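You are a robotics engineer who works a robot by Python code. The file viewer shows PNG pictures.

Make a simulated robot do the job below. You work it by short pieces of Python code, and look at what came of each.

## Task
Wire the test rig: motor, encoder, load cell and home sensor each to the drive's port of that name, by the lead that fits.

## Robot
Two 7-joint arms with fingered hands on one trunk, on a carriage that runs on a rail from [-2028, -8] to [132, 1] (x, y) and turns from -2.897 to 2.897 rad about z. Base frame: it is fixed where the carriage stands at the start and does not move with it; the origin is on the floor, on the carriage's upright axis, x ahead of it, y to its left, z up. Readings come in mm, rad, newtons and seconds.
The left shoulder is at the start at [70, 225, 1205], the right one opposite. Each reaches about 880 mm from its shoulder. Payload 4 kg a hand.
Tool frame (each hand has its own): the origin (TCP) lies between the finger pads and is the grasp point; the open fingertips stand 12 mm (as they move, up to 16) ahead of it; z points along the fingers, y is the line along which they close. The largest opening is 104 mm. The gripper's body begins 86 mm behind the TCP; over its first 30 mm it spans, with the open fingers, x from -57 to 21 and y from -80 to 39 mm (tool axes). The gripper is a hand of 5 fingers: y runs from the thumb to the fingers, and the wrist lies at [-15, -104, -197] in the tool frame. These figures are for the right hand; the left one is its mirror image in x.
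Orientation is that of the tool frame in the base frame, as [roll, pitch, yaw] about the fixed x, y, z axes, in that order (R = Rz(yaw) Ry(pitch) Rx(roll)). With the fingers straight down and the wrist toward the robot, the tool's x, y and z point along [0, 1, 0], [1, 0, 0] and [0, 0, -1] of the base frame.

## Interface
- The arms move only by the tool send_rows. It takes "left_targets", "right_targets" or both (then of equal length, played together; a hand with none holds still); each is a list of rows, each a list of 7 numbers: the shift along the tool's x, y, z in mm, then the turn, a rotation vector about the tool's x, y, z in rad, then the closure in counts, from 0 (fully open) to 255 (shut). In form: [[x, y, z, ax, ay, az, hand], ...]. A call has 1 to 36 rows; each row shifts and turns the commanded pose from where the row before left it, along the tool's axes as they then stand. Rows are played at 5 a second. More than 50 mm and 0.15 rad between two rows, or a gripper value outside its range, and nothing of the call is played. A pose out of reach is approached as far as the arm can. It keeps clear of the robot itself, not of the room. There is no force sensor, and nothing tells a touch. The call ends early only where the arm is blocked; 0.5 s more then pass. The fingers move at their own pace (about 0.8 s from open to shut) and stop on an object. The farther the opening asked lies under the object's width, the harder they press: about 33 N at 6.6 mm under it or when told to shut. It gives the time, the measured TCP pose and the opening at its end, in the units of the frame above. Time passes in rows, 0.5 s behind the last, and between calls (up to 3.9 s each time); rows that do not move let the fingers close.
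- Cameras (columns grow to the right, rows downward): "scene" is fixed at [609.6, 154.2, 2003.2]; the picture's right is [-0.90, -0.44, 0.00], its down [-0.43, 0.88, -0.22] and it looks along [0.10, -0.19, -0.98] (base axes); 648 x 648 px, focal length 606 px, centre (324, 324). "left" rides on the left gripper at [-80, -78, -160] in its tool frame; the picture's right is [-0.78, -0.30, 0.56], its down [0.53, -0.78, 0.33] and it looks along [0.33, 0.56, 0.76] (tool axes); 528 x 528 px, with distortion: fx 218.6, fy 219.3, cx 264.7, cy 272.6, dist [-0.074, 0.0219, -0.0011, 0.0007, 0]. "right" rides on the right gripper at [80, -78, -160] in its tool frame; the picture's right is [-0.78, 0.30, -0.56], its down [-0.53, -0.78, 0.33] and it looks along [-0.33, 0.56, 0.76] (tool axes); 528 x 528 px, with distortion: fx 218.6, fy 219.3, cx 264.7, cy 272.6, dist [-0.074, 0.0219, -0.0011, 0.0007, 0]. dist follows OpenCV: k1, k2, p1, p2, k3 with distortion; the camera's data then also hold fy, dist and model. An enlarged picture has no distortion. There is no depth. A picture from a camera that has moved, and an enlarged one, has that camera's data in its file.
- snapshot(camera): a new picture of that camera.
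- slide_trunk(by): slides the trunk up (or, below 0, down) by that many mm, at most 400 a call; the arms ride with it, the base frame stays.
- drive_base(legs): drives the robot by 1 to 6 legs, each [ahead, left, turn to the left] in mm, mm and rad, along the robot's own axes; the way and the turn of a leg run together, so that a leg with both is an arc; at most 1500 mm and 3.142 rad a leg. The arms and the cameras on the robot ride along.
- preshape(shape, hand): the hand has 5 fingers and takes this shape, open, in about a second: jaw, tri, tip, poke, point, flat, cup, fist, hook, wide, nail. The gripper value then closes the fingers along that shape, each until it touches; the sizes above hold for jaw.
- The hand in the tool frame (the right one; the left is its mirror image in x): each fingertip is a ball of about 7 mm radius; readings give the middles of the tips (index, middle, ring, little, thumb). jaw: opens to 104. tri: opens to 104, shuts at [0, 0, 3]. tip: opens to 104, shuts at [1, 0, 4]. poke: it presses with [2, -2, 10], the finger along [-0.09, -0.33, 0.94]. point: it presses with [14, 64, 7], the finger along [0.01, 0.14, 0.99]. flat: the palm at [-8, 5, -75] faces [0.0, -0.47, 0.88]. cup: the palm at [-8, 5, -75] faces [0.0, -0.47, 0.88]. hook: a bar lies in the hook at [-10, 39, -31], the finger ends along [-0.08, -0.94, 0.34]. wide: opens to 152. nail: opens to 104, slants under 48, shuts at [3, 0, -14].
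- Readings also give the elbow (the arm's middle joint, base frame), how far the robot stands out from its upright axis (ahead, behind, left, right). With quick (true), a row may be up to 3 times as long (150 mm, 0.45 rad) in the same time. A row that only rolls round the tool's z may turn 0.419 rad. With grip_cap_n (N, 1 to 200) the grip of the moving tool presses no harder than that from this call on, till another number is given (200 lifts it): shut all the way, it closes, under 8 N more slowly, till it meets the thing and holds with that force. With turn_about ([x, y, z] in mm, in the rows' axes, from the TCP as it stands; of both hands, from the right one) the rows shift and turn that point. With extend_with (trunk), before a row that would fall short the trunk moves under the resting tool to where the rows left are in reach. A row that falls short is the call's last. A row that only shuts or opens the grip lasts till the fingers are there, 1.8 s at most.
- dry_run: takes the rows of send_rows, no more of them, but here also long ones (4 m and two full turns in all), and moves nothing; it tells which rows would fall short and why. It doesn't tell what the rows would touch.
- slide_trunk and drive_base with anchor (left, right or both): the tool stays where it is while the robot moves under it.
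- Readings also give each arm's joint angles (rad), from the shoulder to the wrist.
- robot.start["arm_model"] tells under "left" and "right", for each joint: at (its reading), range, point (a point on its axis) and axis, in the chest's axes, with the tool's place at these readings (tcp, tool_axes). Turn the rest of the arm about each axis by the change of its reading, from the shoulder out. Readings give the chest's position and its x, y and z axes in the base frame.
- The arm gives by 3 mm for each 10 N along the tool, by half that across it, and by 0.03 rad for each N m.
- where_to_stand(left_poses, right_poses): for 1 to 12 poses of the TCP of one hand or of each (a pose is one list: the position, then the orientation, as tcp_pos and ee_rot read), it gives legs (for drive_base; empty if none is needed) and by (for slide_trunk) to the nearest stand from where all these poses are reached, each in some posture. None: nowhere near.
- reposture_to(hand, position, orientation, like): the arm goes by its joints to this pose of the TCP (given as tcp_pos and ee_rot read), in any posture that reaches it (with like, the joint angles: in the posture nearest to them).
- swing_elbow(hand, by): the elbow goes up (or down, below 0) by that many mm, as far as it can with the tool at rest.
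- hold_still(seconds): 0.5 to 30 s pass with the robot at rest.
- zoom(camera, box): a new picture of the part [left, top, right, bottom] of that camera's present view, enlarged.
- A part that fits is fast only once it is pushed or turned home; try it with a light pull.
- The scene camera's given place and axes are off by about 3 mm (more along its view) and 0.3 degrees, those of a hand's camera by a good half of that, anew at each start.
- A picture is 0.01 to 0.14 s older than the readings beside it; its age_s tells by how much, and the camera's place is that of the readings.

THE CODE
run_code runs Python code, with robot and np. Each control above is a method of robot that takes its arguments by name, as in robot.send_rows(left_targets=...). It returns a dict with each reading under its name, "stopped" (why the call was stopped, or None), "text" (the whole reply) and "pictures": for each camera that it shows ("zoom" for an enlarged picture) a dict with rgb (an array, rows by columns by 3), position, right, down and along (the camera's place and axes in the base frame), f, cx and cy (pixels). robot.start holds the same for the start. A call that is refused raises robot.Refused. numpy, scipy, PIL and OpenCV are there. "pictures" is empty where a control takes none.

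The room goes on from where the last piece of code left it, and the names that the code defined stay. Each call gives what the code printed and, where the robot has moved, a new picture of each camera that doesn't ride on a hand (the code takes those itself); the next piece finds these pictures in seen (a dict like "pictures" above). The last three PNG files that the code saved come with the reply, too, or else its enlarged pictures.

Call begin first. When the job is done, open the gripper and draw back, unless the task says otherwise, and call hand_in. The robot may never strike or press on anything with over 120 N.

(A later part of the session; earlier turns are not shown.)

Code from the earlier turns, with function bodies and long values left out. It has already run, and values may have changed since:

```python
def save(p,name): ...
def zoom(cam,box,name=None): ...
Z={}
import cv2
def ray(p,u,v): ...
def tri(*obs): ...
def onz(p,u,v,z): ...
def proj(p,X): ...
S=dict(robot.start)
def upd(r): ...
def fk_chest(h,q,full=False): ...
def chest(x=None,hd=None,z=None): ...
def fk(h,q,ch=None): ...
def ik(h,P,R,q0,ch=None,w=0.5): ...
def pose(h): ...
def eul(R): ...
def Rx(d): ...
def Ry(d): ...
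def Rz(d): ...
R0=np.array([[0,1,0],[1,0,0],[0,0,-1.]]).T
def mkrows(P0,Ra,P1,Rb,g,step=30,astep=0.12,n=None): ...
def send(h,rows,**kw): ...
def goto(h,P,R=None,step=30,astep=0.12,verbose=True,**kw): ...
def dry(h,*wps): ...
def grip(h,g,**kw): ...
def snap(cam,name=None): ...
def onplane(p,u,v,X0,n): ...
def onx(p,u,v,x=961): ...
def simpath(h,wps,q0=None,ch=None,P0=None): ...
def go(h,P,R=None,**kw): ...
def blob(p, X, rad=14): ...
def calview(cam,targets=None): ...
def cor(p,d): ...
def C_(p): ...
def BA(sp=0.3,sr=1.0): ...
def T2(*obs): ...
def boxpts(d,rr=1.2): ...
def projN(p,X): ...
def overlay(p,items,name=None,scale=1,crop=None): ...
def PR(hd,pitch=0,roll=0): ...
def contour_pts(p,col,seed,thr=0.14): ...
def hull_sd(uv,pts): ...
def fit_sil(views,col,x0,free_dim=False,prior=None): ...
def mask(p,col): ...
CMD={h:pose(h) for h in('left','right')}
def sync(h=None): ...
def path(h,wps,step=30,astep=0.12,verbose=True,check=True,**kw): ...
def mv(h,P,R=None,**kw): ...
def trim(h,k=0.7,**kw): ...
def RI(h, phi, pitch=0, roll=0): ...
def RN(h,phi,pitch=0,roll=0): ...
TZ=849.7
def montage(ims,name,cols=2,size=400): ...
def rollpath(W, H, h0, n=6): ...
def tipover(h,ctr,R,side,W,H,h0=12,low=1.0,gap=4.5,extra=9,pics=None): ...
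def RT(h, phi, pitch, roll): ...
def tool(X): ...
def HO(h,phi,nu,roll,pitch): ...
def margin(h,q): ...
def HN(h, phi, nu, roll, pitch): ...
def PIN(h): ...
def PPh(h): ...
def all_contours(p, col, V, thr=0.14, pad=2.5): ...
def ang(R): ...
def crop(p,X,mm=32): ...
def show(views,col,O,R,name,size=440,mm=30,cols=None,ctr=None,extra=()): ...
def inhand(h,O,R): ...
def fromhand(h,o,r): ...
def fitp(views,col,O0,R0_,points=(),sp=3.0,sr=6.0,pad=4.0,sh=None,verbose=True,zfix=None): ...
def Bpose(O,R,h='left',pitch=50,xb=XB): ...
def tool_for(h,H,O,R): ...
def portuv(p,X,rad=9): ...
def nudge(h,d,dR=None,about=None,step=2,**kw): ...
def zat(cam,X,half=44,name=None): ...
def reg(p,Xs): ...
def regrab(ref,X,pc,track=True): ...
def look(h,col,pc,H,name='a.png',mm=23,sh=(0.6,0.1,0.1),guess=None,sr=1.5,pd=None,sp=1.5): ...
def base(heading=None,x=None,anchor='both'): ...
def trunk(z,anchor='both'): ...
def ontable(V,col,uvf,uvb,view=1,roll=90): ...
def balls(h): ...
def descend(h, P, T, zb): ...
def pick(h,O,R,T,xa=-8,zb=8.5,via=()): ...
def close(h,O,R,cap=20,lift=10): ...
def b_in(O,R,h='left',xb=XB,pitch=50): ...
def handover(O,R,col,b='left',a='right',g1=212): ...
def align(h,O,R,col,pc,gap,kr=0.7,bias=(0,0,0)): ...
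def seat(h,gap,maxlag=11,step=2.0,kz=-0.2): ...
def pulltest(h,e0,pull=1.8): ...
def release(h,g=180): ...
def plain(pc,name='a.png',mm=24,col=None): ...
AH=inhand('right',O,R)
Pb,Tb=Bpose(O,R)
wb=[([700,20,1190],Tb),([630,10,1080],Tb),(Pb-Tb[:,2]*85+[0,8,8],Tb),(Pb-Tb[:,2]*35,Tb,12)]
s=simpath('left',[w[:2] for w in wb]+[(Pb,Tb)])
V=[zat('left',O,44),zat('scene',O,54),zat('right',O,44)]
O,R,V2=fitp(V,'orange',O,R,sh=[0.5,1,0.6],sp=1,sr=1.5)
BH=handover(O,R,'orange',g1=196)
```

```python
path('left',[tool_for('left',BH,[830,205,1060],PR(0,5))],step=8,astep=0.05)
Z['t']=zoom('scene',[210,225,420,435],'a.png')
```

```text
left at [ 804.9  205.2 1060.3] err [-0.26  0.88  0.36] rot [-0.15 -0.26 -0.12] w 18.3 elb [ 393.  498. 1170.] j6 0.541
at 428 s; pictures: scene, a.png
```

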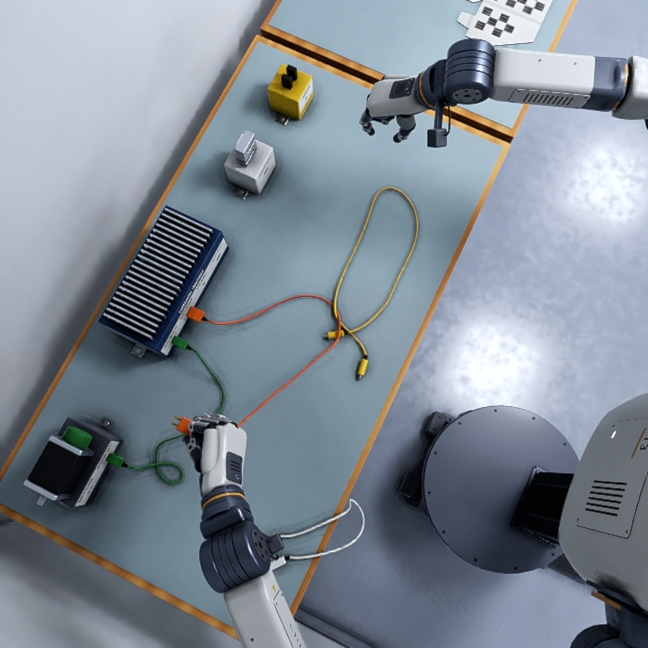

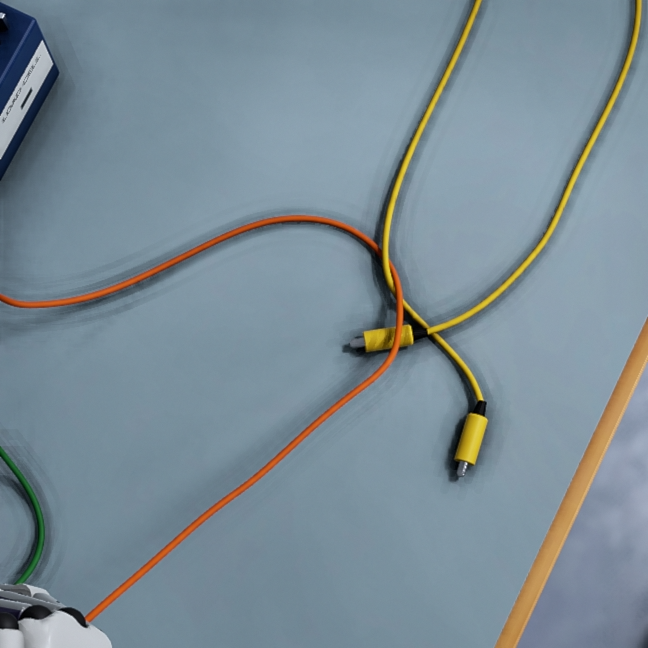

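```python
path('left',[tool_for('left',BH,[880,215,1130],PR(0,5)),tool_for('left',BH,[905,250,1180],PR(0,5))],step=8,astep=0.05)
Z['t']=zoom('scene',[190,225,420,455],'a.png')
Z['t2']=zat('right',[740,-60,880],100,'b.png')
```

```text
left at [ 879.   249.8 1179.2] err [-1.16  0.48 -0.74] rot [-0.25 -0.2  -0.15] w 18.3 elb [ 440.  455. 1209.] j6 0.873
at 433 s; pictures: scene, a.png, b.png
```

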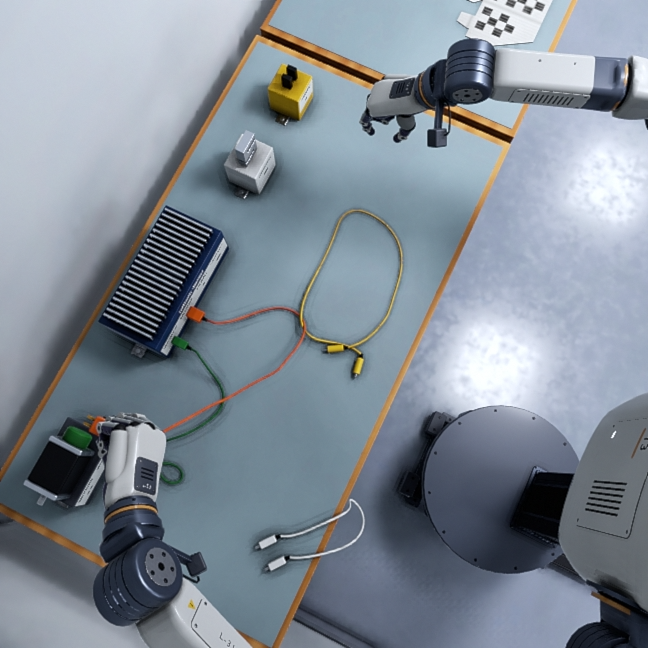

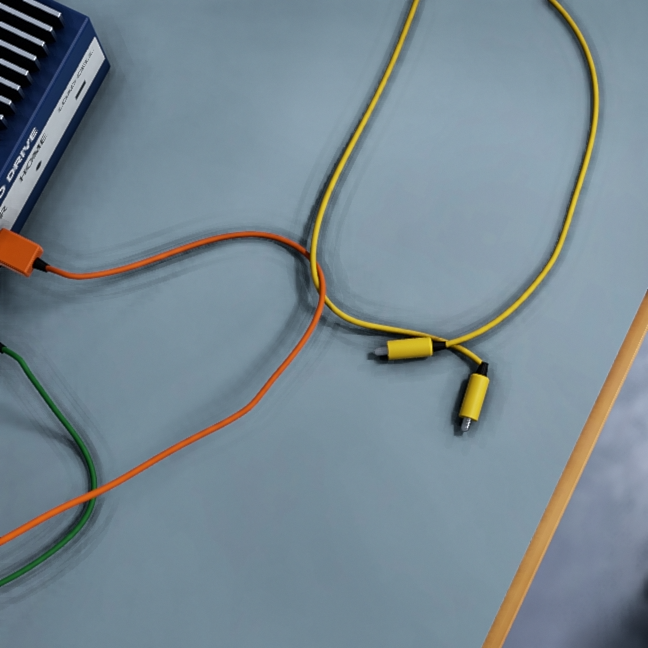

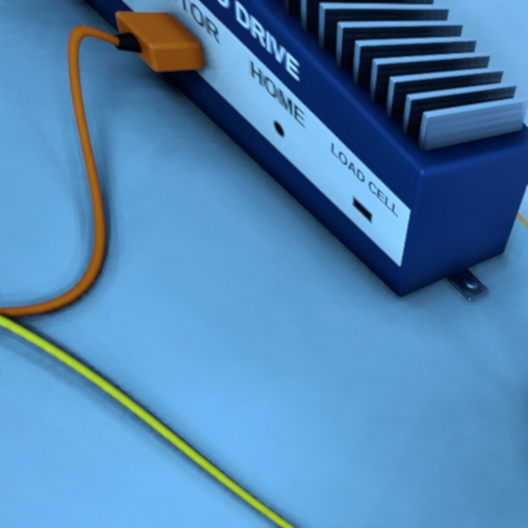

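```python
path('right',[([770,-230,950],R0)])
Vc=[zat('right',[765,-120,857],60),zat('scene',[765,-120,857],54)]
def cordpts(p,col,thr=0.3):
    m=(cv2.GaussianBlur(mask(p,col),(0,0),0.8)>thr).astype(np.uint8)
    if col=='yellow': m&=(mask(p,'orange')<0.05).astype(np.uint8)
    dt=cv2.distanceTransform(m,cv2.DIST_L2,5);return cv2.GaussianBlur(dt,(0,0),1.0)
def cord3d(V,col,guess,along,rad=12,zr=(851,880)):
    D=[cordpts(p,col) for p in V];Q=[C_(p) for p in V]
    n=np.array([-along[1],along[0],0.]);n/=np.linalg.norm(n)
    a,z=np.meshgrid(np.arange(-rad,rad,0.25),np.arange(zr[0],zr[1],0.25));X=np.array([guess[0],guess[1],0])+a.reshape(-1,1)*n+z.reshape(-1,1)*[0,0,1]
    sc=np.ones(len(X))
    for d,q in zip(D,Q):
        uv=projN(q,X).astype(np.float32);sc*=cv2.remap(d,uv[:,:1].copy(),uv[:,1:].copy(),cv2.INTER_LINEAR).ravel()
    return X[sc.argmax()],sc.max()
for y in(-90,-105,-120,-140,-160): print(cord3d(Vc,'yellow',[765,y],[0,1],rad=25))
montage([v['rgb'] for v in Vc],'a.png',2,500)
```

```text
right at [ 769.4 -230.   950.5] err [-0.6  0.   0.5] rot [-0.17  0.03 -0.05] w 34.0 elb [ 434. -461. 1201.] j6 -1.005
(array([773.25, -90.  , 862.  ]), np.float64(45.054185951034924))
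(array([ 775.75, -105.  ,  860.5 ]), np.float64(43.69639734839916))
(array([ 777.5 , -120.  ,  857.75]), np.float64(41.963775155735675))
(array([ 778., -140.,  857.]), np.float64(42.82543158346925))
(array([ 778.  , -160.  ,  855.75]), np.float64(39.464516552757004))
at 435 s; pictures: scene, a.png
```

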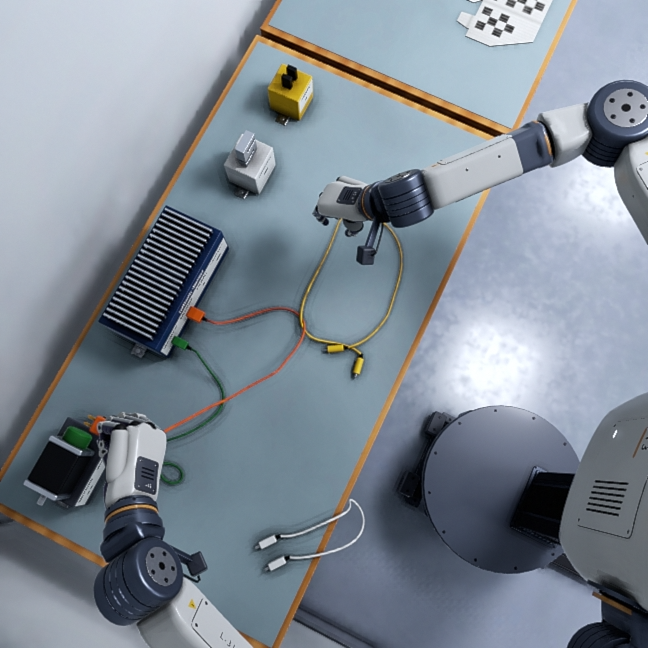

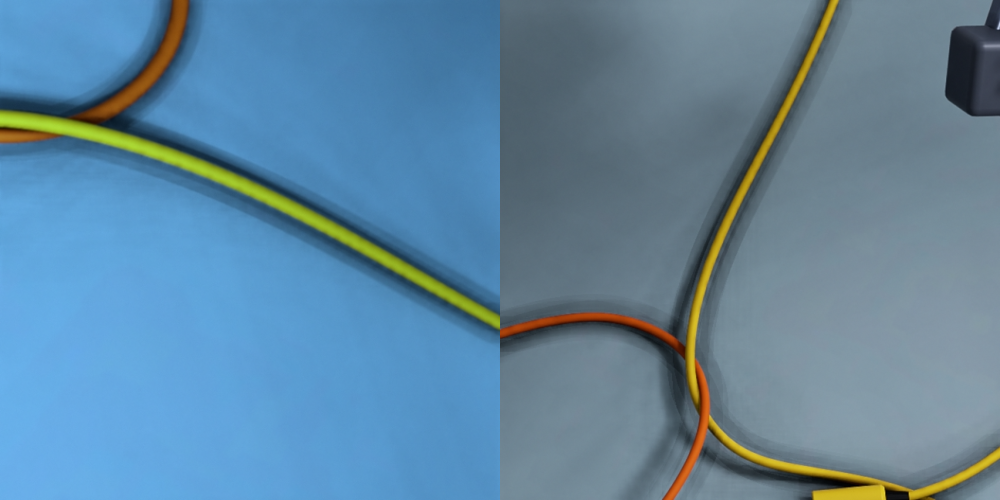

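```python
upd(robot.preshape(shape='tri',hand='right'));grip('right',195)
Ta=RT('right',96,0,0);P=np.array([776.2,-112,TZ+8.4+3.6])
path('right',[(P+[0,0,45],Ta),(P+[0,0,22],Ta,8)]);trim('right',verbose=False)
descend('right',P,Ta,8.5)
i1=zat('right',P,44)
grip('right',255,grip_cap_n=12);send('right',[[0,0,0,0,0,0,255]]*2)
nudge('right',[0,-10,15],step=3)
i2=zat('right',pose('right')[0],44)
montage([i1['rgb'],i2['rgb']],'a.png',2,480)
```

```text
right width 24.2 [[7.8, 19.5, 3.6], [-8.7, 18.7, 3.9], [-24.9, -6.9, -55.9], [-35.7, -7.8, -61.5], [1.2, -18.6, 1.8]]
right at [ 777.3 -112.5  884.4] err [ 1.1 -0.5  0.7] rot [ 0.02 -0.2   0.03] w 24.3 elb [ 484. -386. 1160.] j6 -0.97
  ball heights [11.46 11.63] err [ 0.7 -0.2  0.1]
  ball heights [10.76 10.93] err [-1.1 -0.2  0.7]
  ball heights [8.76 8.93] err [ 0.3  0.8 -0. ]
right width 0.9 [[8.9, 5.9, 4.7], [-8.6, 7.4, 3.8], [-25.0, -7.0, -55.0], [-35.7, -7.8, -61.5], [-0.2, -10.4, 3.3]]
right at [ 775.9 -122.7  874.9] err [-0.3 -0.7 -2.2] rot [-0.03 -0.27  0.03] w 0.0 elb [ 482. -394. 1157.] j6 -0.956
at 447 s; pictures: scene, a.png
```

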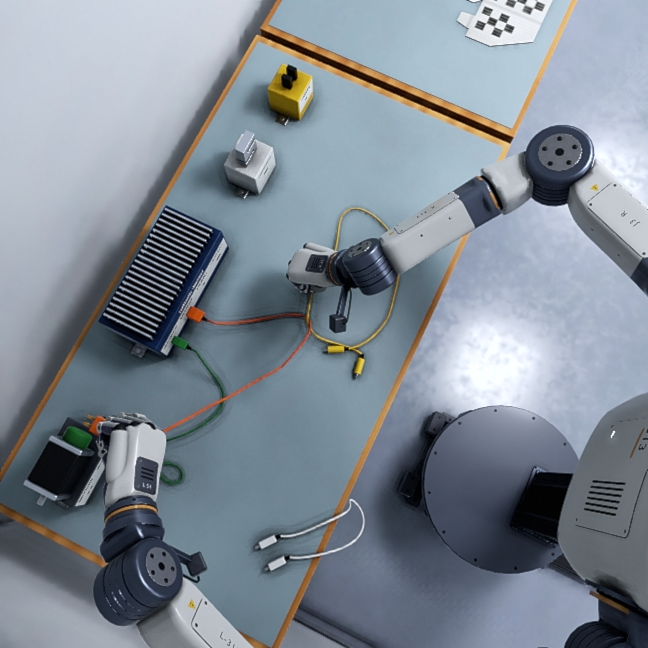

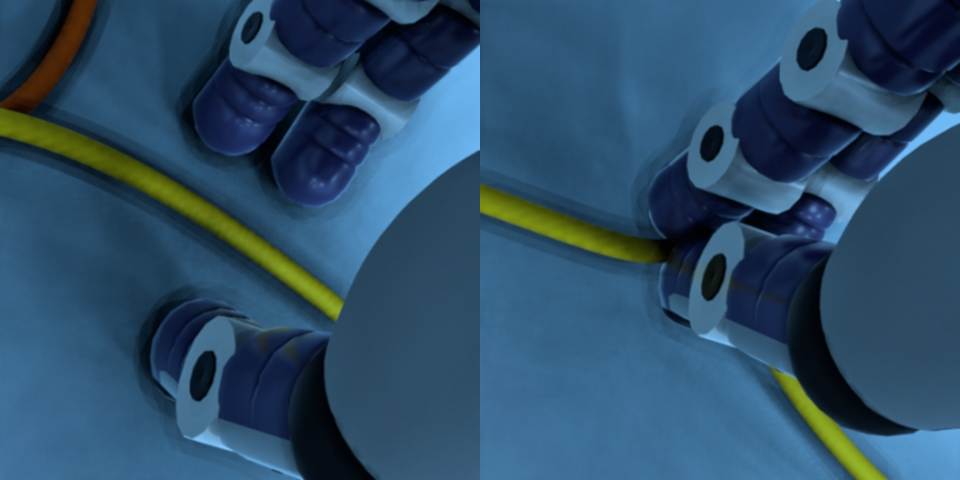

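```python
path('right',[([790,-260,890],Ta,7)])
Z['t']=zoom('scene',[230,235,400,405],'a.png')
```

```text
right at [ 789.  -259.8  888.5] err [-1.   0.2 -1.5] rot [-0.04 -0.21  0.09] w 0.0 elb [ 431. -460. 1177.] j6 -0.784
at 452 s; pictures: scene, a.png
```

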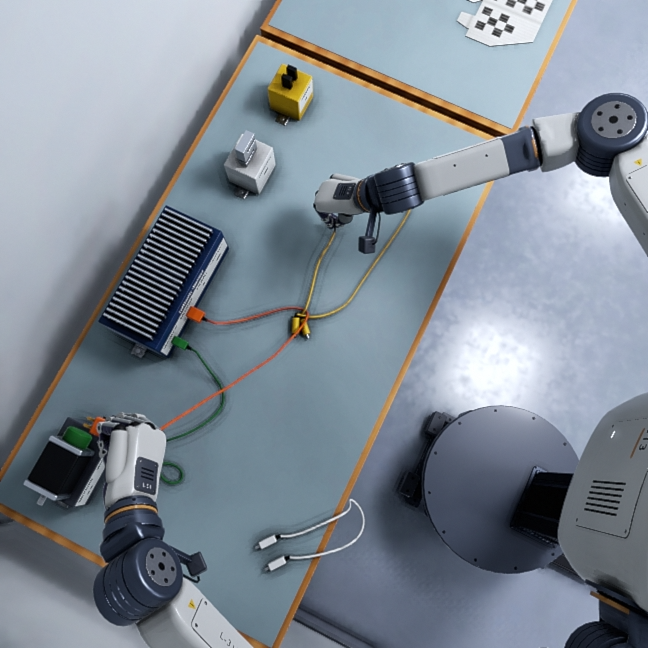

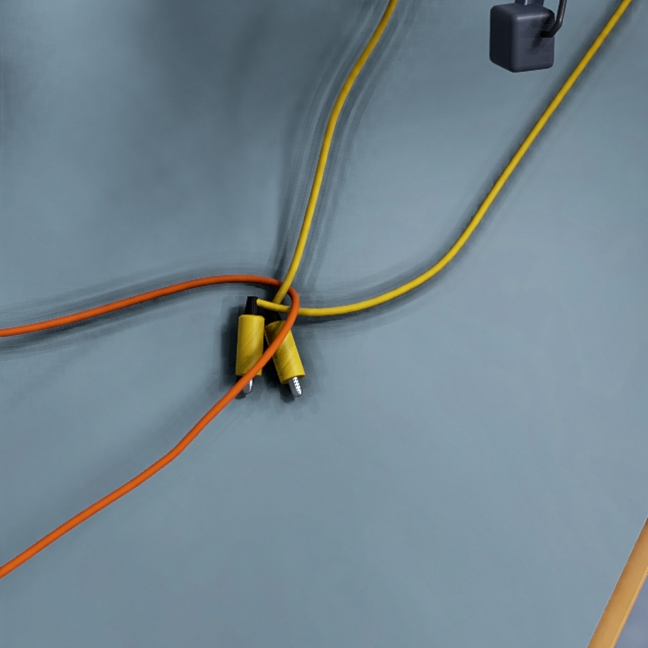

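```python
i0=zat('right',[760,-60,860],44)
path('right',[([792,-285,886],Ta,4)])
i1=zat('right',[760,-70,860],44);i2=zat('scene',[760,-70,860],54)
montage([i0['rgb'],i1['rgb'],i2['rgb']],'a.png',3,460)
```

```text
right at [ 791.7 -284.5  884.8] err [-0.3  0.5 -1.2] rot [ 0.02 -0.2   0.03] w 0.0 elb [ 425. -468. 1172.] j6 -0.747
at 457 s; pictures: scene, a.png
```

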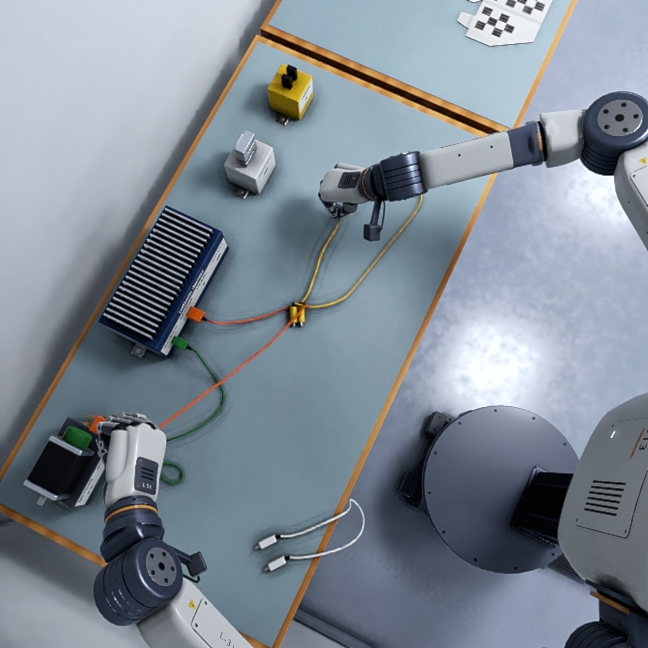

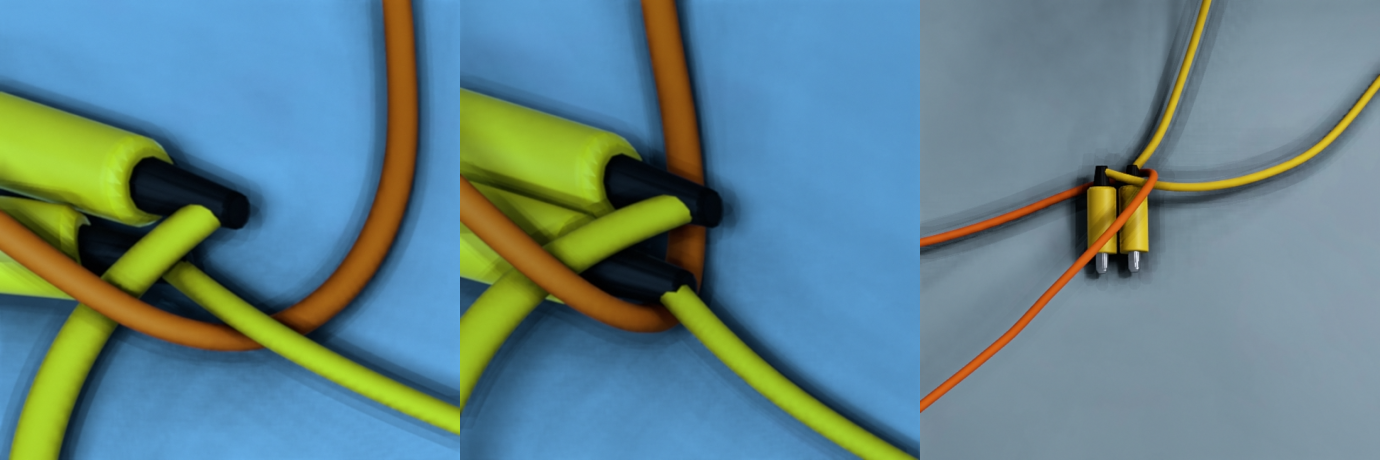

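```python
path('right',[([792,-275,960],Ta,5),([792,-280,1000],Ta,3)])
i1=zat('right',[760,-80,870],44);i2=zat('scene',[760,-80,860],54)
montage([i1['rgb'],i2['rgb']],'a.png',2,500)
```

```text
right at [ 793.8 -278.9  998.8] err [ 1.8  1.1 -1.2] rot [-0.04 -0.21  0.03] w 0.0 elb [ 418. -473. 1214.] j6 -0.958
at 470 s; pictures: scene, a.png
```

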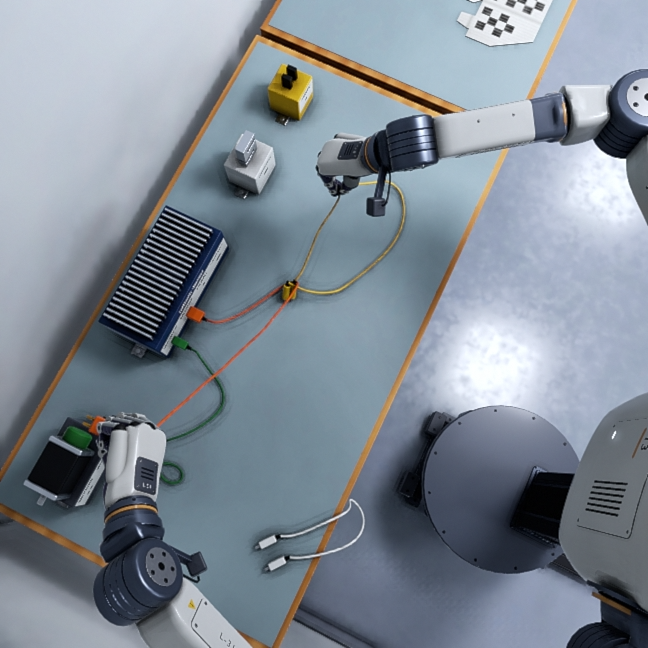

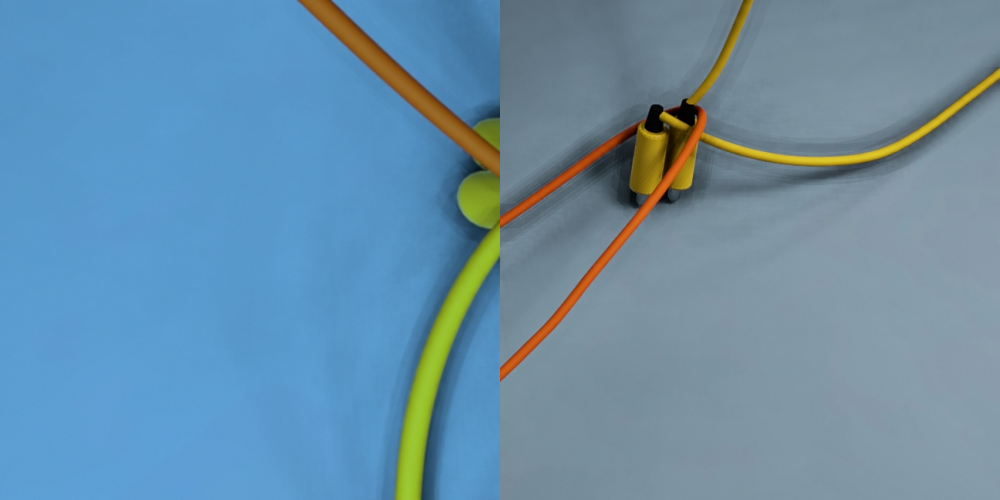

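```python
path('right',[([790,-255,930],Ta,8),([788,-245,870],Ta,8)])
grip('right',190)
path('right',[([788,-245,930],Ta,10),([780,-340,1000],Ta)])
wl=[tool_for('left',BH,[790,130,1160],PR(0,5)),tool_for('left',BH,[680,50,1080],PR(0,5)),tool_for('left',BH,[645,50,950],PR(-5,3))]
s=simpath('left',wl);print(s,margin('left',s['q']))
path('left',wl[:1],step=12);path('left',wl[1:2],step=12);path('left',wl[2:],step=10)
Z['t']=zoom('scene',[240,215,400,375],'a.png')
```

```text
right at [ 790.7 -243.5  868.3] err [ 2.7  1.5 -1.7] rot [-0.05 -0.1   0.03] w 0.0 elb [ 440. -449. 1159.] j6 -0.782
right width 28.0 [[7.5, 21.0, 4.3], [-9.6, 19.6, 3.9], [-25.4, -7.3, -55.9], [-36.9, -7.8, -63.2], [0.8, -22.3, 2.7]]
right at [ 780.1 -339.6  997.8] err [ 0.1  0.4 -2.2] rot [-0.05 -0.1   0.03] w 28.1 elb [ 387. -499. 1209.] j6 -0.946
{'err': np.float64(0.0), 'elb_ymax': 478, 'elb_zmin': 1089, 'wr_ymax': 319, 'elb': array([ 379.6 ,  474.61, 1088.89]), 'q': array([ 0.94,  0.88, -1.36,  2.21, -2.69,  0.65,  2.77])} [2.02 1.28 1.2  0.3  0.17 1.36 0.24]
left at [ 765.2  130.6 1159.6] err [ 0.04  1.28 -0.34] rot [-0.22 -0.14 -0.1 ] w 17.5 elb [ 416.  479. 1209.] j6 0.735
left at [ 655.9   50.6 1080.5] err [0.74 1.28 0.56] rot [-0.22 -0.14  0.01] w 17.5 elb [ 422.  463. 1153.] j6 0.871
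left at [620.5  51.9 951.1] err [0.3  0.41 0.3 ] rot [-0.21 -0.   -0.03] w 17.5 elb [ 356.  462. 1036.] j6 0.745
at 487 s; pictures: scene, a.png
```

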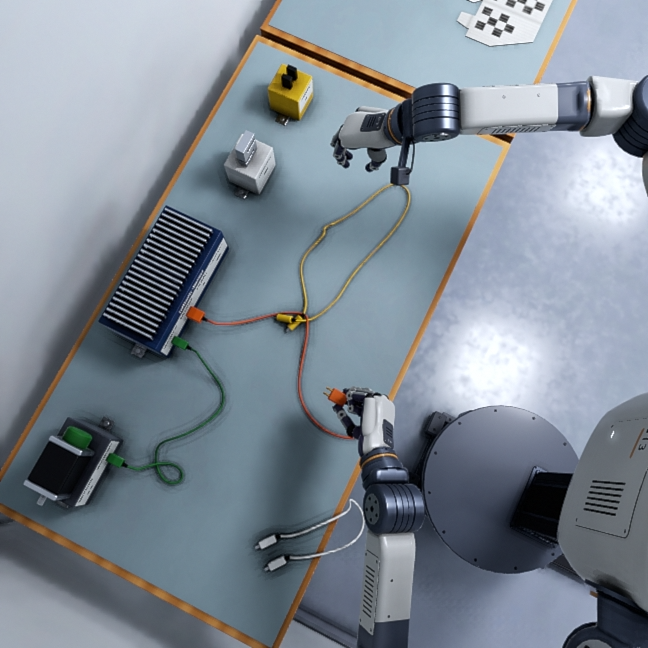

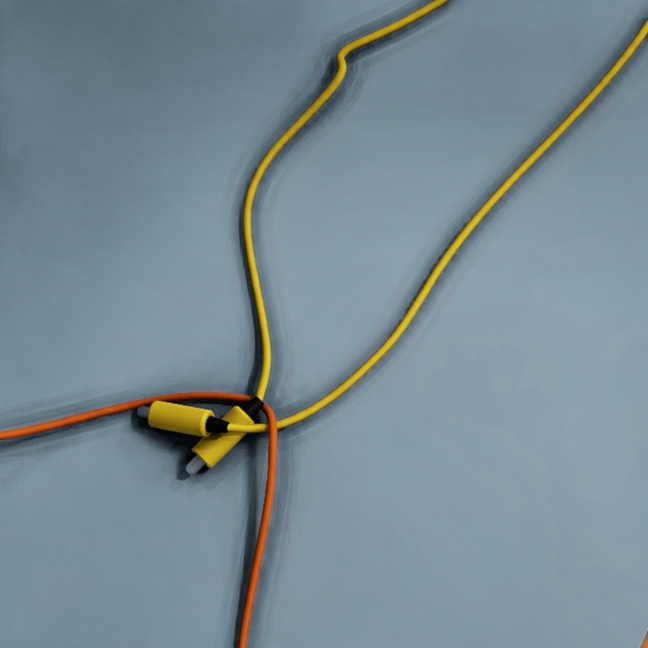

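```python
upd(robot.preshape(shape='tip',hand='right'));grip('right',200)
path('right',[([800,-190,935],Rz(5)@R0)])
Vc=[zat('right',[762,-65,860],44),zat('scene',[762,-65,860],54),zat('left',[762,-65,860],44)]
show(Vc,None,None,None,'a.png',size=460,mm=48,ctr=[765,-65,858])
for y in(-85,-95,-105,-120): print(cord3d(Vc[:2],'yellow',[765,y],[0,1],rad=25))
```

```text
right width 20.5 [[0.5, 16.9, 4.0], [-8.3, -4.1, -48.4], [-24.9, -6.9, -56.5], [-36.4, -7.6, -62.7], [0.2, -18.8, 2.5]]
right at [ 802.4 -187.8  933.6] err [ 2.4  2.2 -1.4] rot [-0.12  0.02 -0.  ] w 21.5 elb [ 461. -423. 1174.] j6 -0.988
(array([766.  , -85.  , 853.25]), np.float64(71.26171251525375))
(array([770., -95., 851.]), np.float64(72.14908294286579))
(array([ 790., -105.,  851.]), np.float64(0.0))
(array([ 790., -120.,  851.]), np.float64(0.0))
at 492 s; pictures: scene, a.png
```

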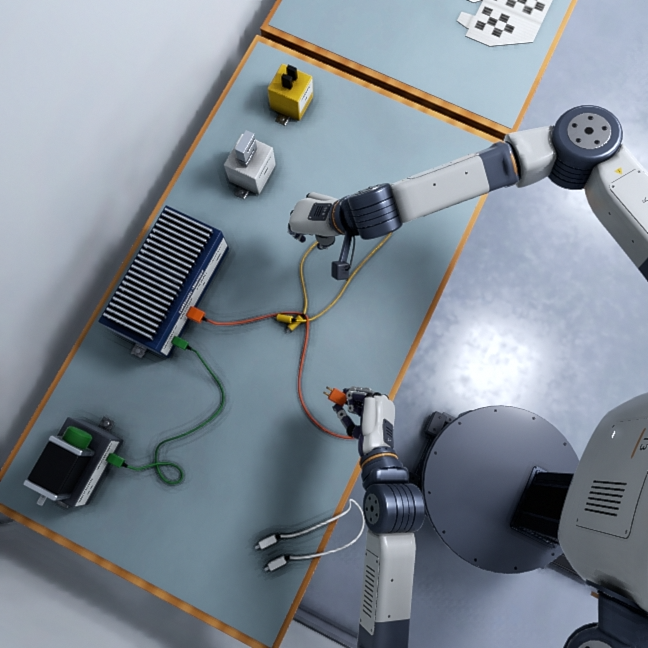

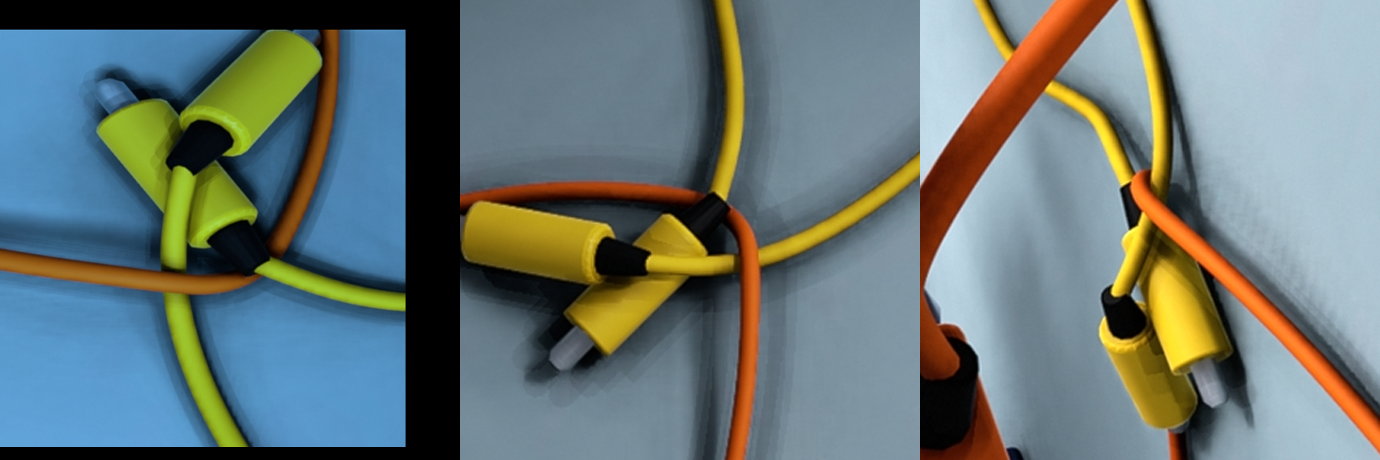

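```python
Vd=[Vc[2],Vc[1]]
for y in(-84,-88,-92,-96,-102,-110): print(y,cord3d(Vd,'yellow',[764,y],[0,1],rad=14,zr=(851,872)),cord3d(Vc,'yellow',[764,y],[0,1],rad=14,zr=(851,872))[0])
def uv_from_show(p,ctr,mm,size,u,v):
    uv,r=crop(p,np.array(ctr,float),mm);k=size/(2*r);return uv+(np.array([u,v])-size/2)/k
U=lambda i,u,v:(Vc[i],*uv_from_show(Vc[i],[765,-65,858],48,460,u-460*i,v))
print('Y1 boot end',*T2(U(0,262,263),U(1,719,201)))
print('Y1 tip',*T2(U(0,105,85),U(1,556,362),U(2,1215,402)))
print('Y2 boot end',*T2(U(0,181,167),U(1,648,263),U(2,1122,293)))
```

```text
-84 (array([765.5 , -84.  , 857.25]), np.float64(32.42745019709491)) [765.   -84.   857.25]
-88 (array([766.75, -88.  , 856.5 ]), np.float64(33.84543366088474)) [766.25 -88.   856.75]
-92 (array([768.25, -92.  , 855.75]), np.float64(34.92396895671391)) [768.   -92.   855.75]
-96 (array([770.25, -96.  , 854.75]), np.float64(34.63189077839888)) [770. -96. 855.]
-102 (array([ 773.75, -102.  ,  853.5 ]), np.float64(31.347881107909416)) [ 778. -102.  851.]
-110 (array([ 778., -110.,  853.]), np.float64(17.603226418965278)) [ 778. -110.  851.]
Y1 boot end [762.79 -73.53 856.43] [0.26 0.26]
Y1 tip [776.92 -28.5  856.99] [0.3 0.8 0.6]
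Y2 boot end [767.98 -53.01 868.56] [0.32 0.2  0.49]
at 492 s; pictures: none, as the robot has not moved
```

```python
sync('right')
Ta=RT('right',108,10,0);tg=np.array([766.7,-89,TZ+8.0]);P=tg-Ta@PPh('right')
path('right',[(P+[0,0,50],Ta),(P+[0,0,22],Ta,8)]);trim('right',verbose=False)
descend('right',P,Ta,8.0);print(balls('right'))
i1=zat('right',P,44)
grip('right',255,grip_cap_n=10);send('right',[[0,0,0,0,0,0,255]]*2)
nudge('right',[0,-6,3],step=2);nudge('right',[-4,-26,3],step=3)
i2=zat('right',pose('right')[0]+[0,25,0],50);i3=zat('left',[765,-75,860],44)
montage([i1['rgb'],i2['rgb'],i3['rgb']],'a.png',3,460)
```

```text
right at [767.6 -92.4 883.2] err [ 0.42 -1.92  0.42] rot [ 0.12  0.08 -0.05] w 21.5 elb [ 469. -399. 1137.] j6 -0.777
  ball heights [12.19 12.48] err [-1.48 -0.12  0.82]
  ball heights [11.19 11.48] err [-0.28 -0.62  1.12]
  ball heights [9.59 9.88] err [0.22 1.08 0.82]
  ball heights [9.59 9.88] err [0.12 0.98 2.12]
  ball heights [9.39 9.31] err [-0.98  0.98  2.92]
  ball heights [9.4  9.52] err [0.32 1.28 5.1 ]
[[784.98 -83.41 859.43]
 [747.24 -95.07 859.48]]
right width 0.2 [[2.2, 3.3, 4.9], [-7.5, -2.2, -47.0], [-25.4, -7.2, -54.7], [-35.8, -7.2, -61.0], [0.3, -11.8, 5.0]]
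right at [766.  -94.  862.4] err [-1.18  2.48  3.07] rot [ 0.23 -0.08 -0.2 ] w 0.2 elb [ 467. -400. 1128.] j6 -0.731
right at [ 762.  -121.7  863.4] err [-1.18  0.78  1.07] rot [ 0.09 -0.01 -0.29] w 0.2 elb [ 456. -419. 1131.] j6 -0.717
at 507 s; pictures: scene, a.png
```

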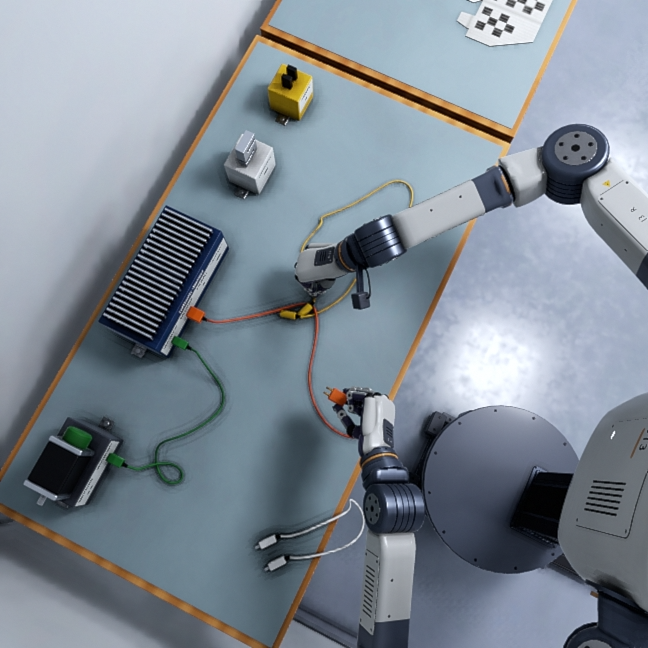

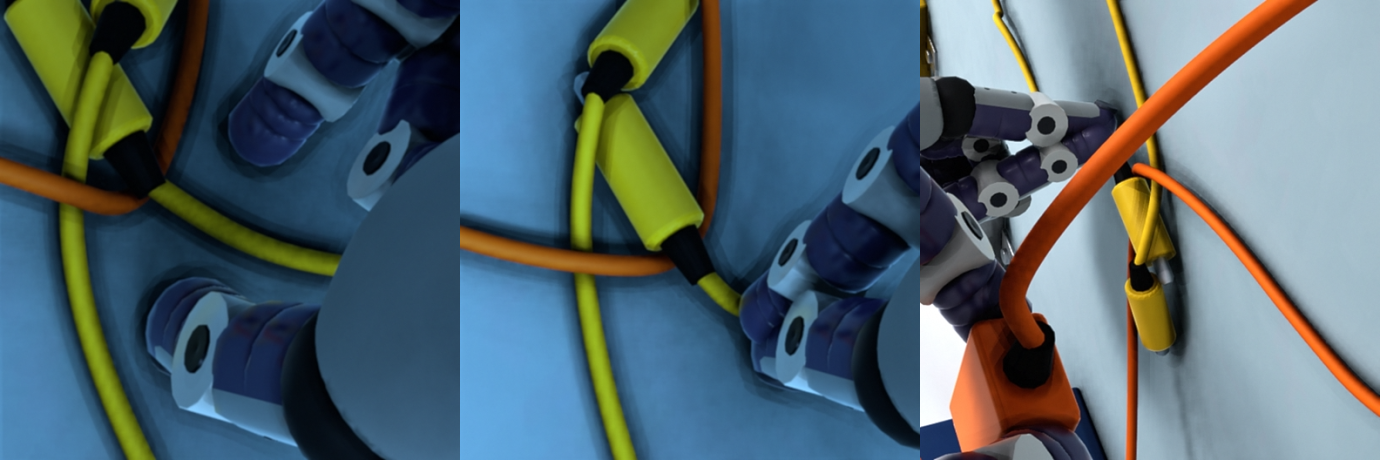

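```python
nudge('right',[-6,-22,2],step=3)
i1=zat('right',pose('right')[0]+[0,25,0],50)
nudge('right',[3,18,45],step=4)
i2=zat('right',pose('right')[0]+[0,15,-20],60);i3=zat('left',[765,-105,875],44)
montage([i1['rgb'],i2['rgb'],i3['rgb']],'a.png',3,460)
```

```text
right at [ 756.5 -145.5  867.4] err [-0.68 -1.02  3.07] rot [ 0.09 -0.01 -0.29] w 0.2 elb [ 441. -436. 1136.] j6 -0.709
right at [ 759.9 -125.8  910.5] err [-0.28  0.68  1.17] rot [ 0.12 -0.11 -0.2 ] w 0.2 elb [ 450. -433. 1154.] j6 -0.792
at 517 s; pictures: scene, a.png
```

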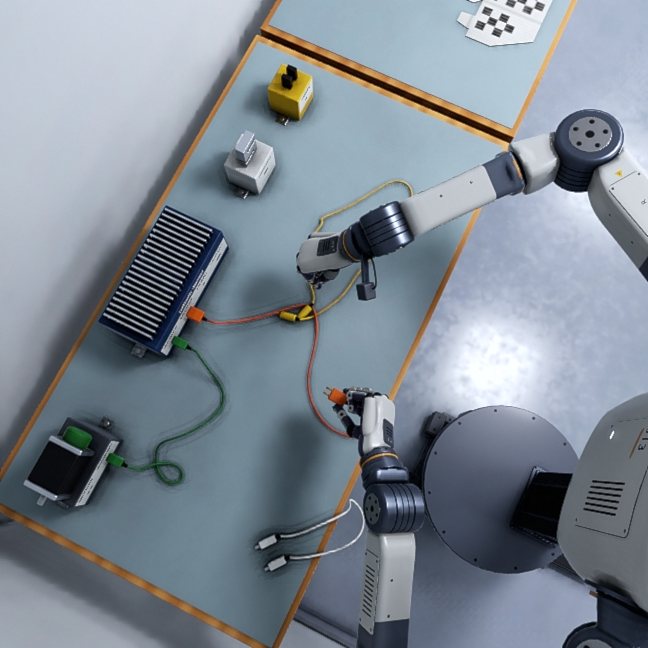

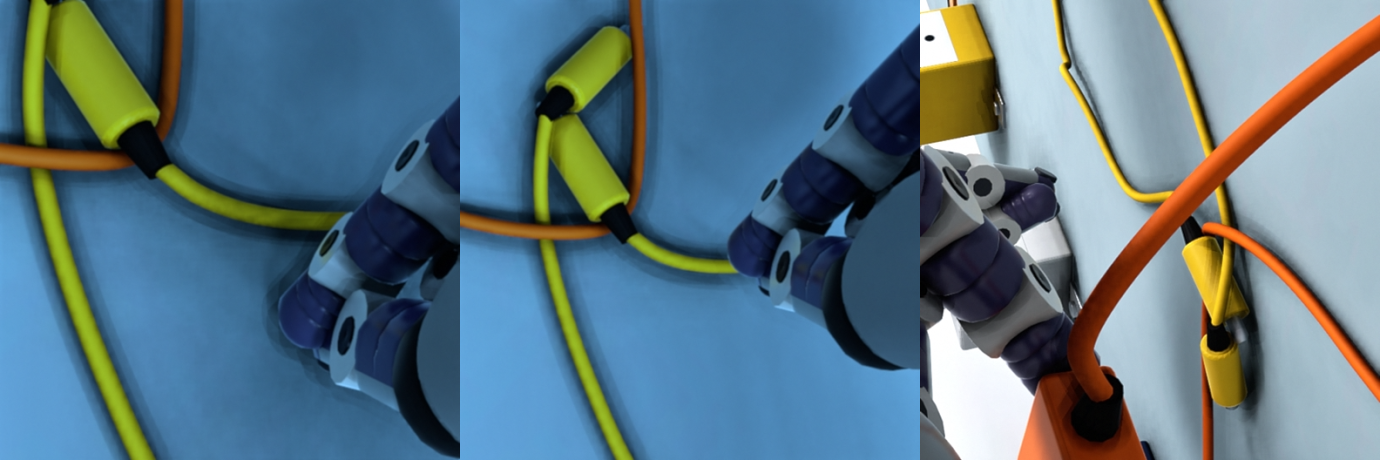

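```python
nudge('right',[20,-50,15],step=12)
upd(robot.preshape(shape='tri',hand='right'));grip('right',200)
Vc=[zat('right',[762,-100,860],44),zat('scene',[762,-100,860],54),zat('left',[762,-100,860],44)]
show(Vc,None,None,None,'a.png',size=460,mm=45,ctr=[765,-95,858])
CP=[]
for y in(-104,-108,-112,-116,-120,-125,-130,-135): c=cord3d([Vc[2],Vc[1]],'yellow',[766,y],[0,1],rad=20,zr=(851,866));CP.append(c[0]);print(c,cord3d(Vc,'yellow',[766,y],[0,1],rad=20,zr=(851,866))[0])
```

```text
right at [ 778.9 -177.7  925.5] err [-1.28 -1.22  1.17] rot [ 0.09 -0.01 -0.18] w 0.2 elb [ 440. -446. 1161.] j6 -0.787
right width 22.5 [[7.4, 17.6, 3.3], [-9.4, 19.5, 4.0], [-25.1, -7.0, -54.9], [-36.1, -8.5, -61.0], [-0.8, -17.5, 2.2]]
(array([ 786., -104.,  851.]), np.float64(0.0)) [ 786. -104.  851.]
(array([ 755.5 , -108.  ,  865.25]), np.float64(2.2384014467479425e-14)) [ 755.5  -108.    865.25]
(array([ 758.75, -112.  ,  865.  ]), np.float64(0.0027578515525671365)) [ 758.75 -112.    865.  ]
(array([ 762.  , -116.  ,  863.75]), np.float64(1.075093725202919)) [ 762.  -116.   863.5]
(array([ 766., -120.,  862.]), np.float64(5.736363245598568)) [ 765.5 -120.   862. ]
(array([ 771.25, -125.  ,  860.  ]), np.float64(12.427798621077045)) [ 770.5  -125.    859.75]
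(array([ 776.5, -130. ,  858. ]), np.float64(17.912431904433788)) [ 776.  -130.   857.5]
(array([ 782.  , -135.  ,  855.75]), np.float64(21.2964575845117)) [ 781.75 -135.    855.5 ]
at 524 s; pictures: scene, a.png
```

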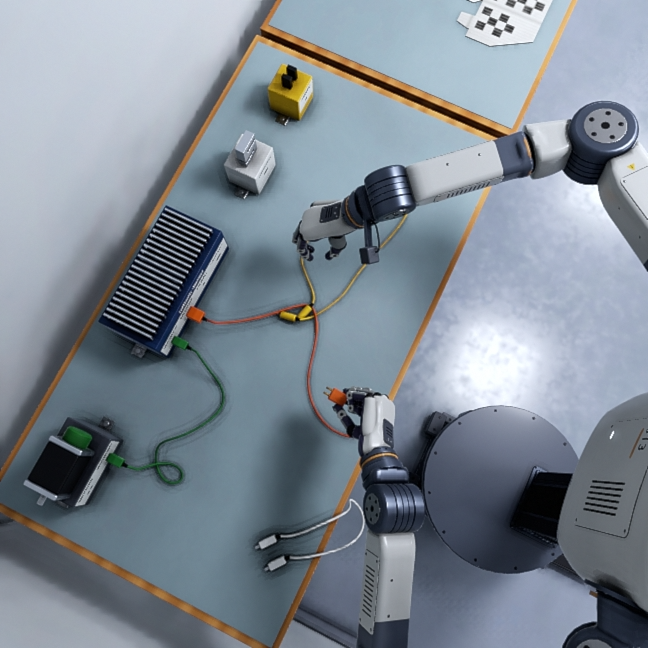

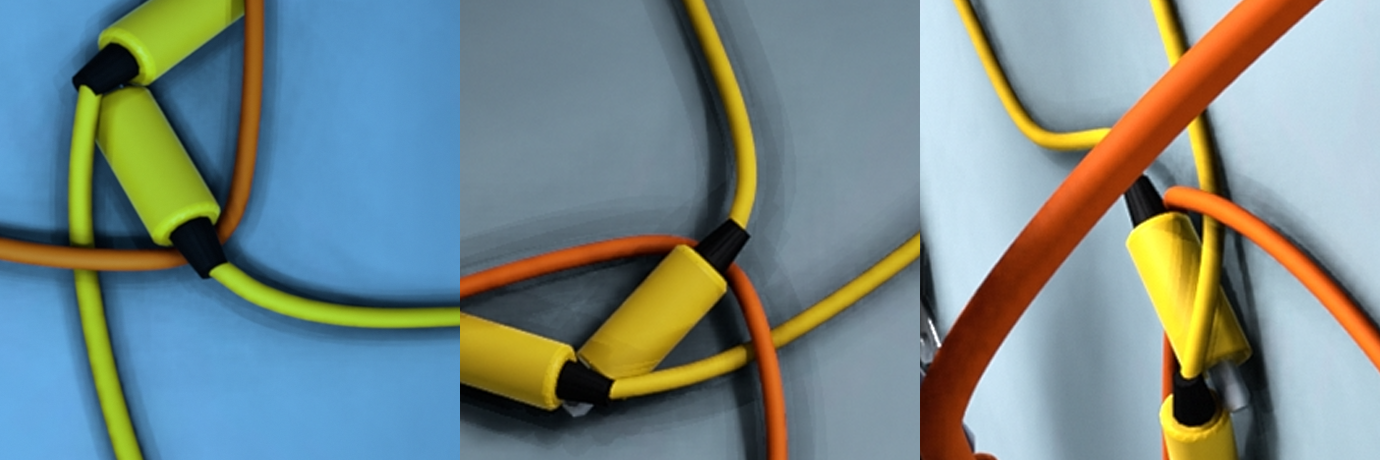

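```python
def descend(h,P,T,zb):
    path(h,[(P+[0,0,8],T,4),(P+[0,0,3],T,1.5)],verbose=False);e0=(pose(h)[0]-CMD[h][0])[2]
    for i in range(6):
        b=balls(h)[:,2]-TZ;er=pose(h)[0]-CMD[h][0];print('  ball heights',b,'err',er)
        e=b.mean()-zb
        if e<0.45 or er[2]-e0>2.4: break
        nudge(h,[0,0,-min(e*0.8,1.3)],step=0.7,verbose=False)
Ta=RT('right',133,14,0);tg=np.array([766,-120,861.8]);P=tg-Ta@[0,0,3.5]
path('right',[(P+[0,0,50],Ta),(P+[0,0,22],Ta,8)]);trim('right',verbose=False)
descend('right',P,Ta,13.0)
i1=zat('right',P,44)
grip('right',255,grip_cap_n=8);send('right',[[0,0,0,0,0,0,255]]*2)
nudge('right',[-4,-13,8],step=2)
nudge('right',[0,0,30],step=3)
i2=zat('right',pose('right')[0]+[0,20,-20],56);i3=zat('left',[765,-105,875],44)
montage([i1['rgb'],i2['rgb'],i3['rgb']],'a.png',3,460)
```

```text
right at [ 765.3 -120.5  888.9] err [-1.28  0.12  1.7 ] rot [ 0.08 -0.2  -0.12] w 22.4 elb [ 459. -408. 1128.] j6 -0.82
  ball heights [16.88 15.52] err [-1.38 -1.08 -0.1 ]
  ball heights [14.78 13.42] err [-0.98 -1.28 -0.9 ]
  ball heights [15.08 13.72] err [-0.08 -0.68  0.28]
  ball heights [14.22 12.78] err [-0.58 -0.38  0.5 ]
  ball heights [14.18 12.82] err [-0.58 -0.38  0.9 ]
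  ball heights [14.02 12.58] err [-0.48 -0.28  1.1 ]
right width 0.0 [[8.7, 0.9, 4.1], [-9.0, 0.7, 4.9], [-25.1, -7.0, -54.9], [-36.1, -8.5, -61.0], [-0.1, -5.7, 4.6]]
right at [ 762.5 -134.5  873.5] err [-0.08 -0.88  1.4 ] rot [-0.22  0.29 -0.1 ] w 0.0 elb [ 458. -412. 1120.] j6 -0.808
right at [ 762.7 -135.9  901.5] err [ 0.12 -2.28 -0.6 ] rot [-0.22  0.29 -0.1 ] w 0.0 elb [ 457. -418. 1134.] j6 -0.852
at 542 s; pictures: scene, a.png
```

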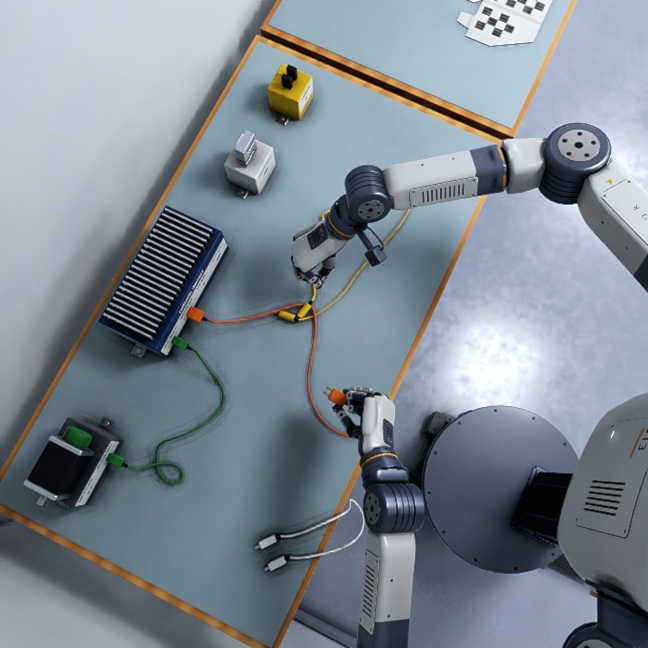

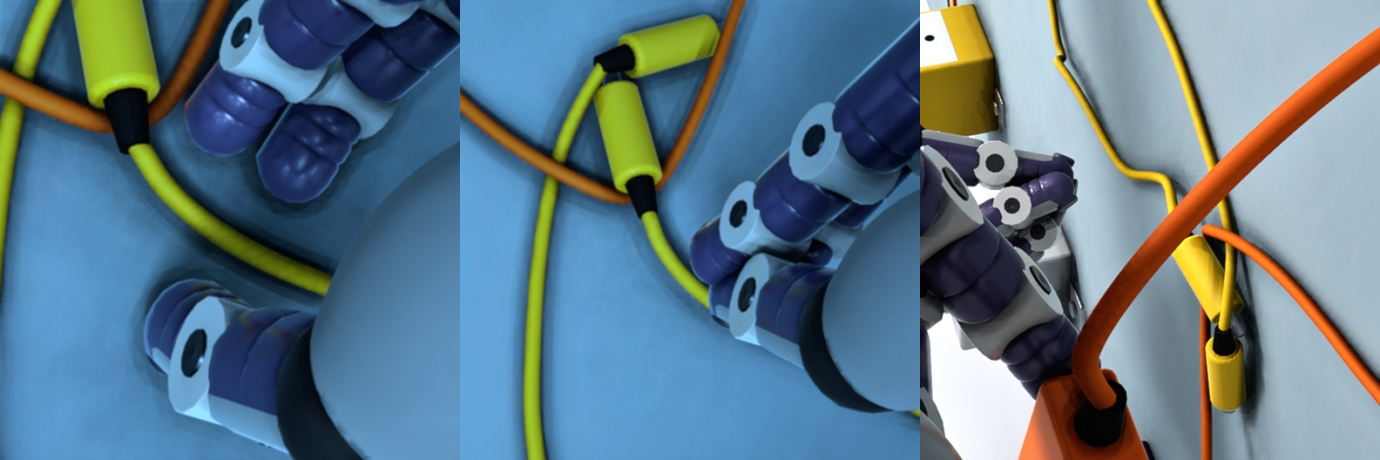

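```python
grip('right',200)
nudge('right',[15,-35,20],step=12)
Vc=[zat('right',[762,-105,864],44),zat('scene',[762,-105,864],54),zat('left',[762,-105,864],44)]
show(Vc,None,None,None,'a.png',size=460,mm=45,ctr=[765,-100,862])
for y in(-108,-112,-116,-120,-125,-130,-135,-140): print(cord3d([Vc[2],Vc[1]],'yellow',[764,y],[0,1],rad=20,zr=(851,885)),cord3d(Vc,'yellow',[764,y],[0,1],rad=20,zr=(851,885))[0])
```

```text
right width 20.7 [[8.3, 17.5, 4.3], [-9.0, 18.3, 4.3], [-25.7, -6.7, -55.5], [-35.8, -7.6, -61.7], [0.1, -19.2, 3.6]]
right at [ 777.9 -169.5  924.2] err [ 0.32 -0.88  2.1 ] rot [-0.15  0.21 -0.12] w 20.8 elb [ 457. -423. 1142.] j6 -0.932
(array([ 760., -108.,  862.]), np.float64(28.395083986499685)) [ 760.25 -108.    862.  ]
(array([ 760.5, -112. ,  861. ]), np.float64(27.920079226460075)) [ 760.5 -112.   861. ]
(array([ 762.  , -116.  ,  858.75]), np.float64(10.248207117428251)) [ 762.   -116.    858.75]
(array([ 765.25, -120.  ,  856.5 ]), np.float64(0.42437538213029313)) [ 765.  -120.   856.5]
(array([ 769.25, -125.  ,  854.5 ]), np.float64(1.4858886212553725e-06)) [ 768.75 -125.    854.5 ]
(array([ 766.25, -130.  ,  863.25]), np.float64(3.0730308755771464e-05)) [ 765.75 -130.    863.25]
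(array([ 770.5 , -135.  ,  861.25]), np.float64(0.10118073056801613)) [ 770.25 -135.    861.25]
(array([ 775.25, -140.  ,  859.25]), np.float64(1.685549350805104)) [ 775. -140.  859.]
at 547 s; pictures: scene, a.png
```

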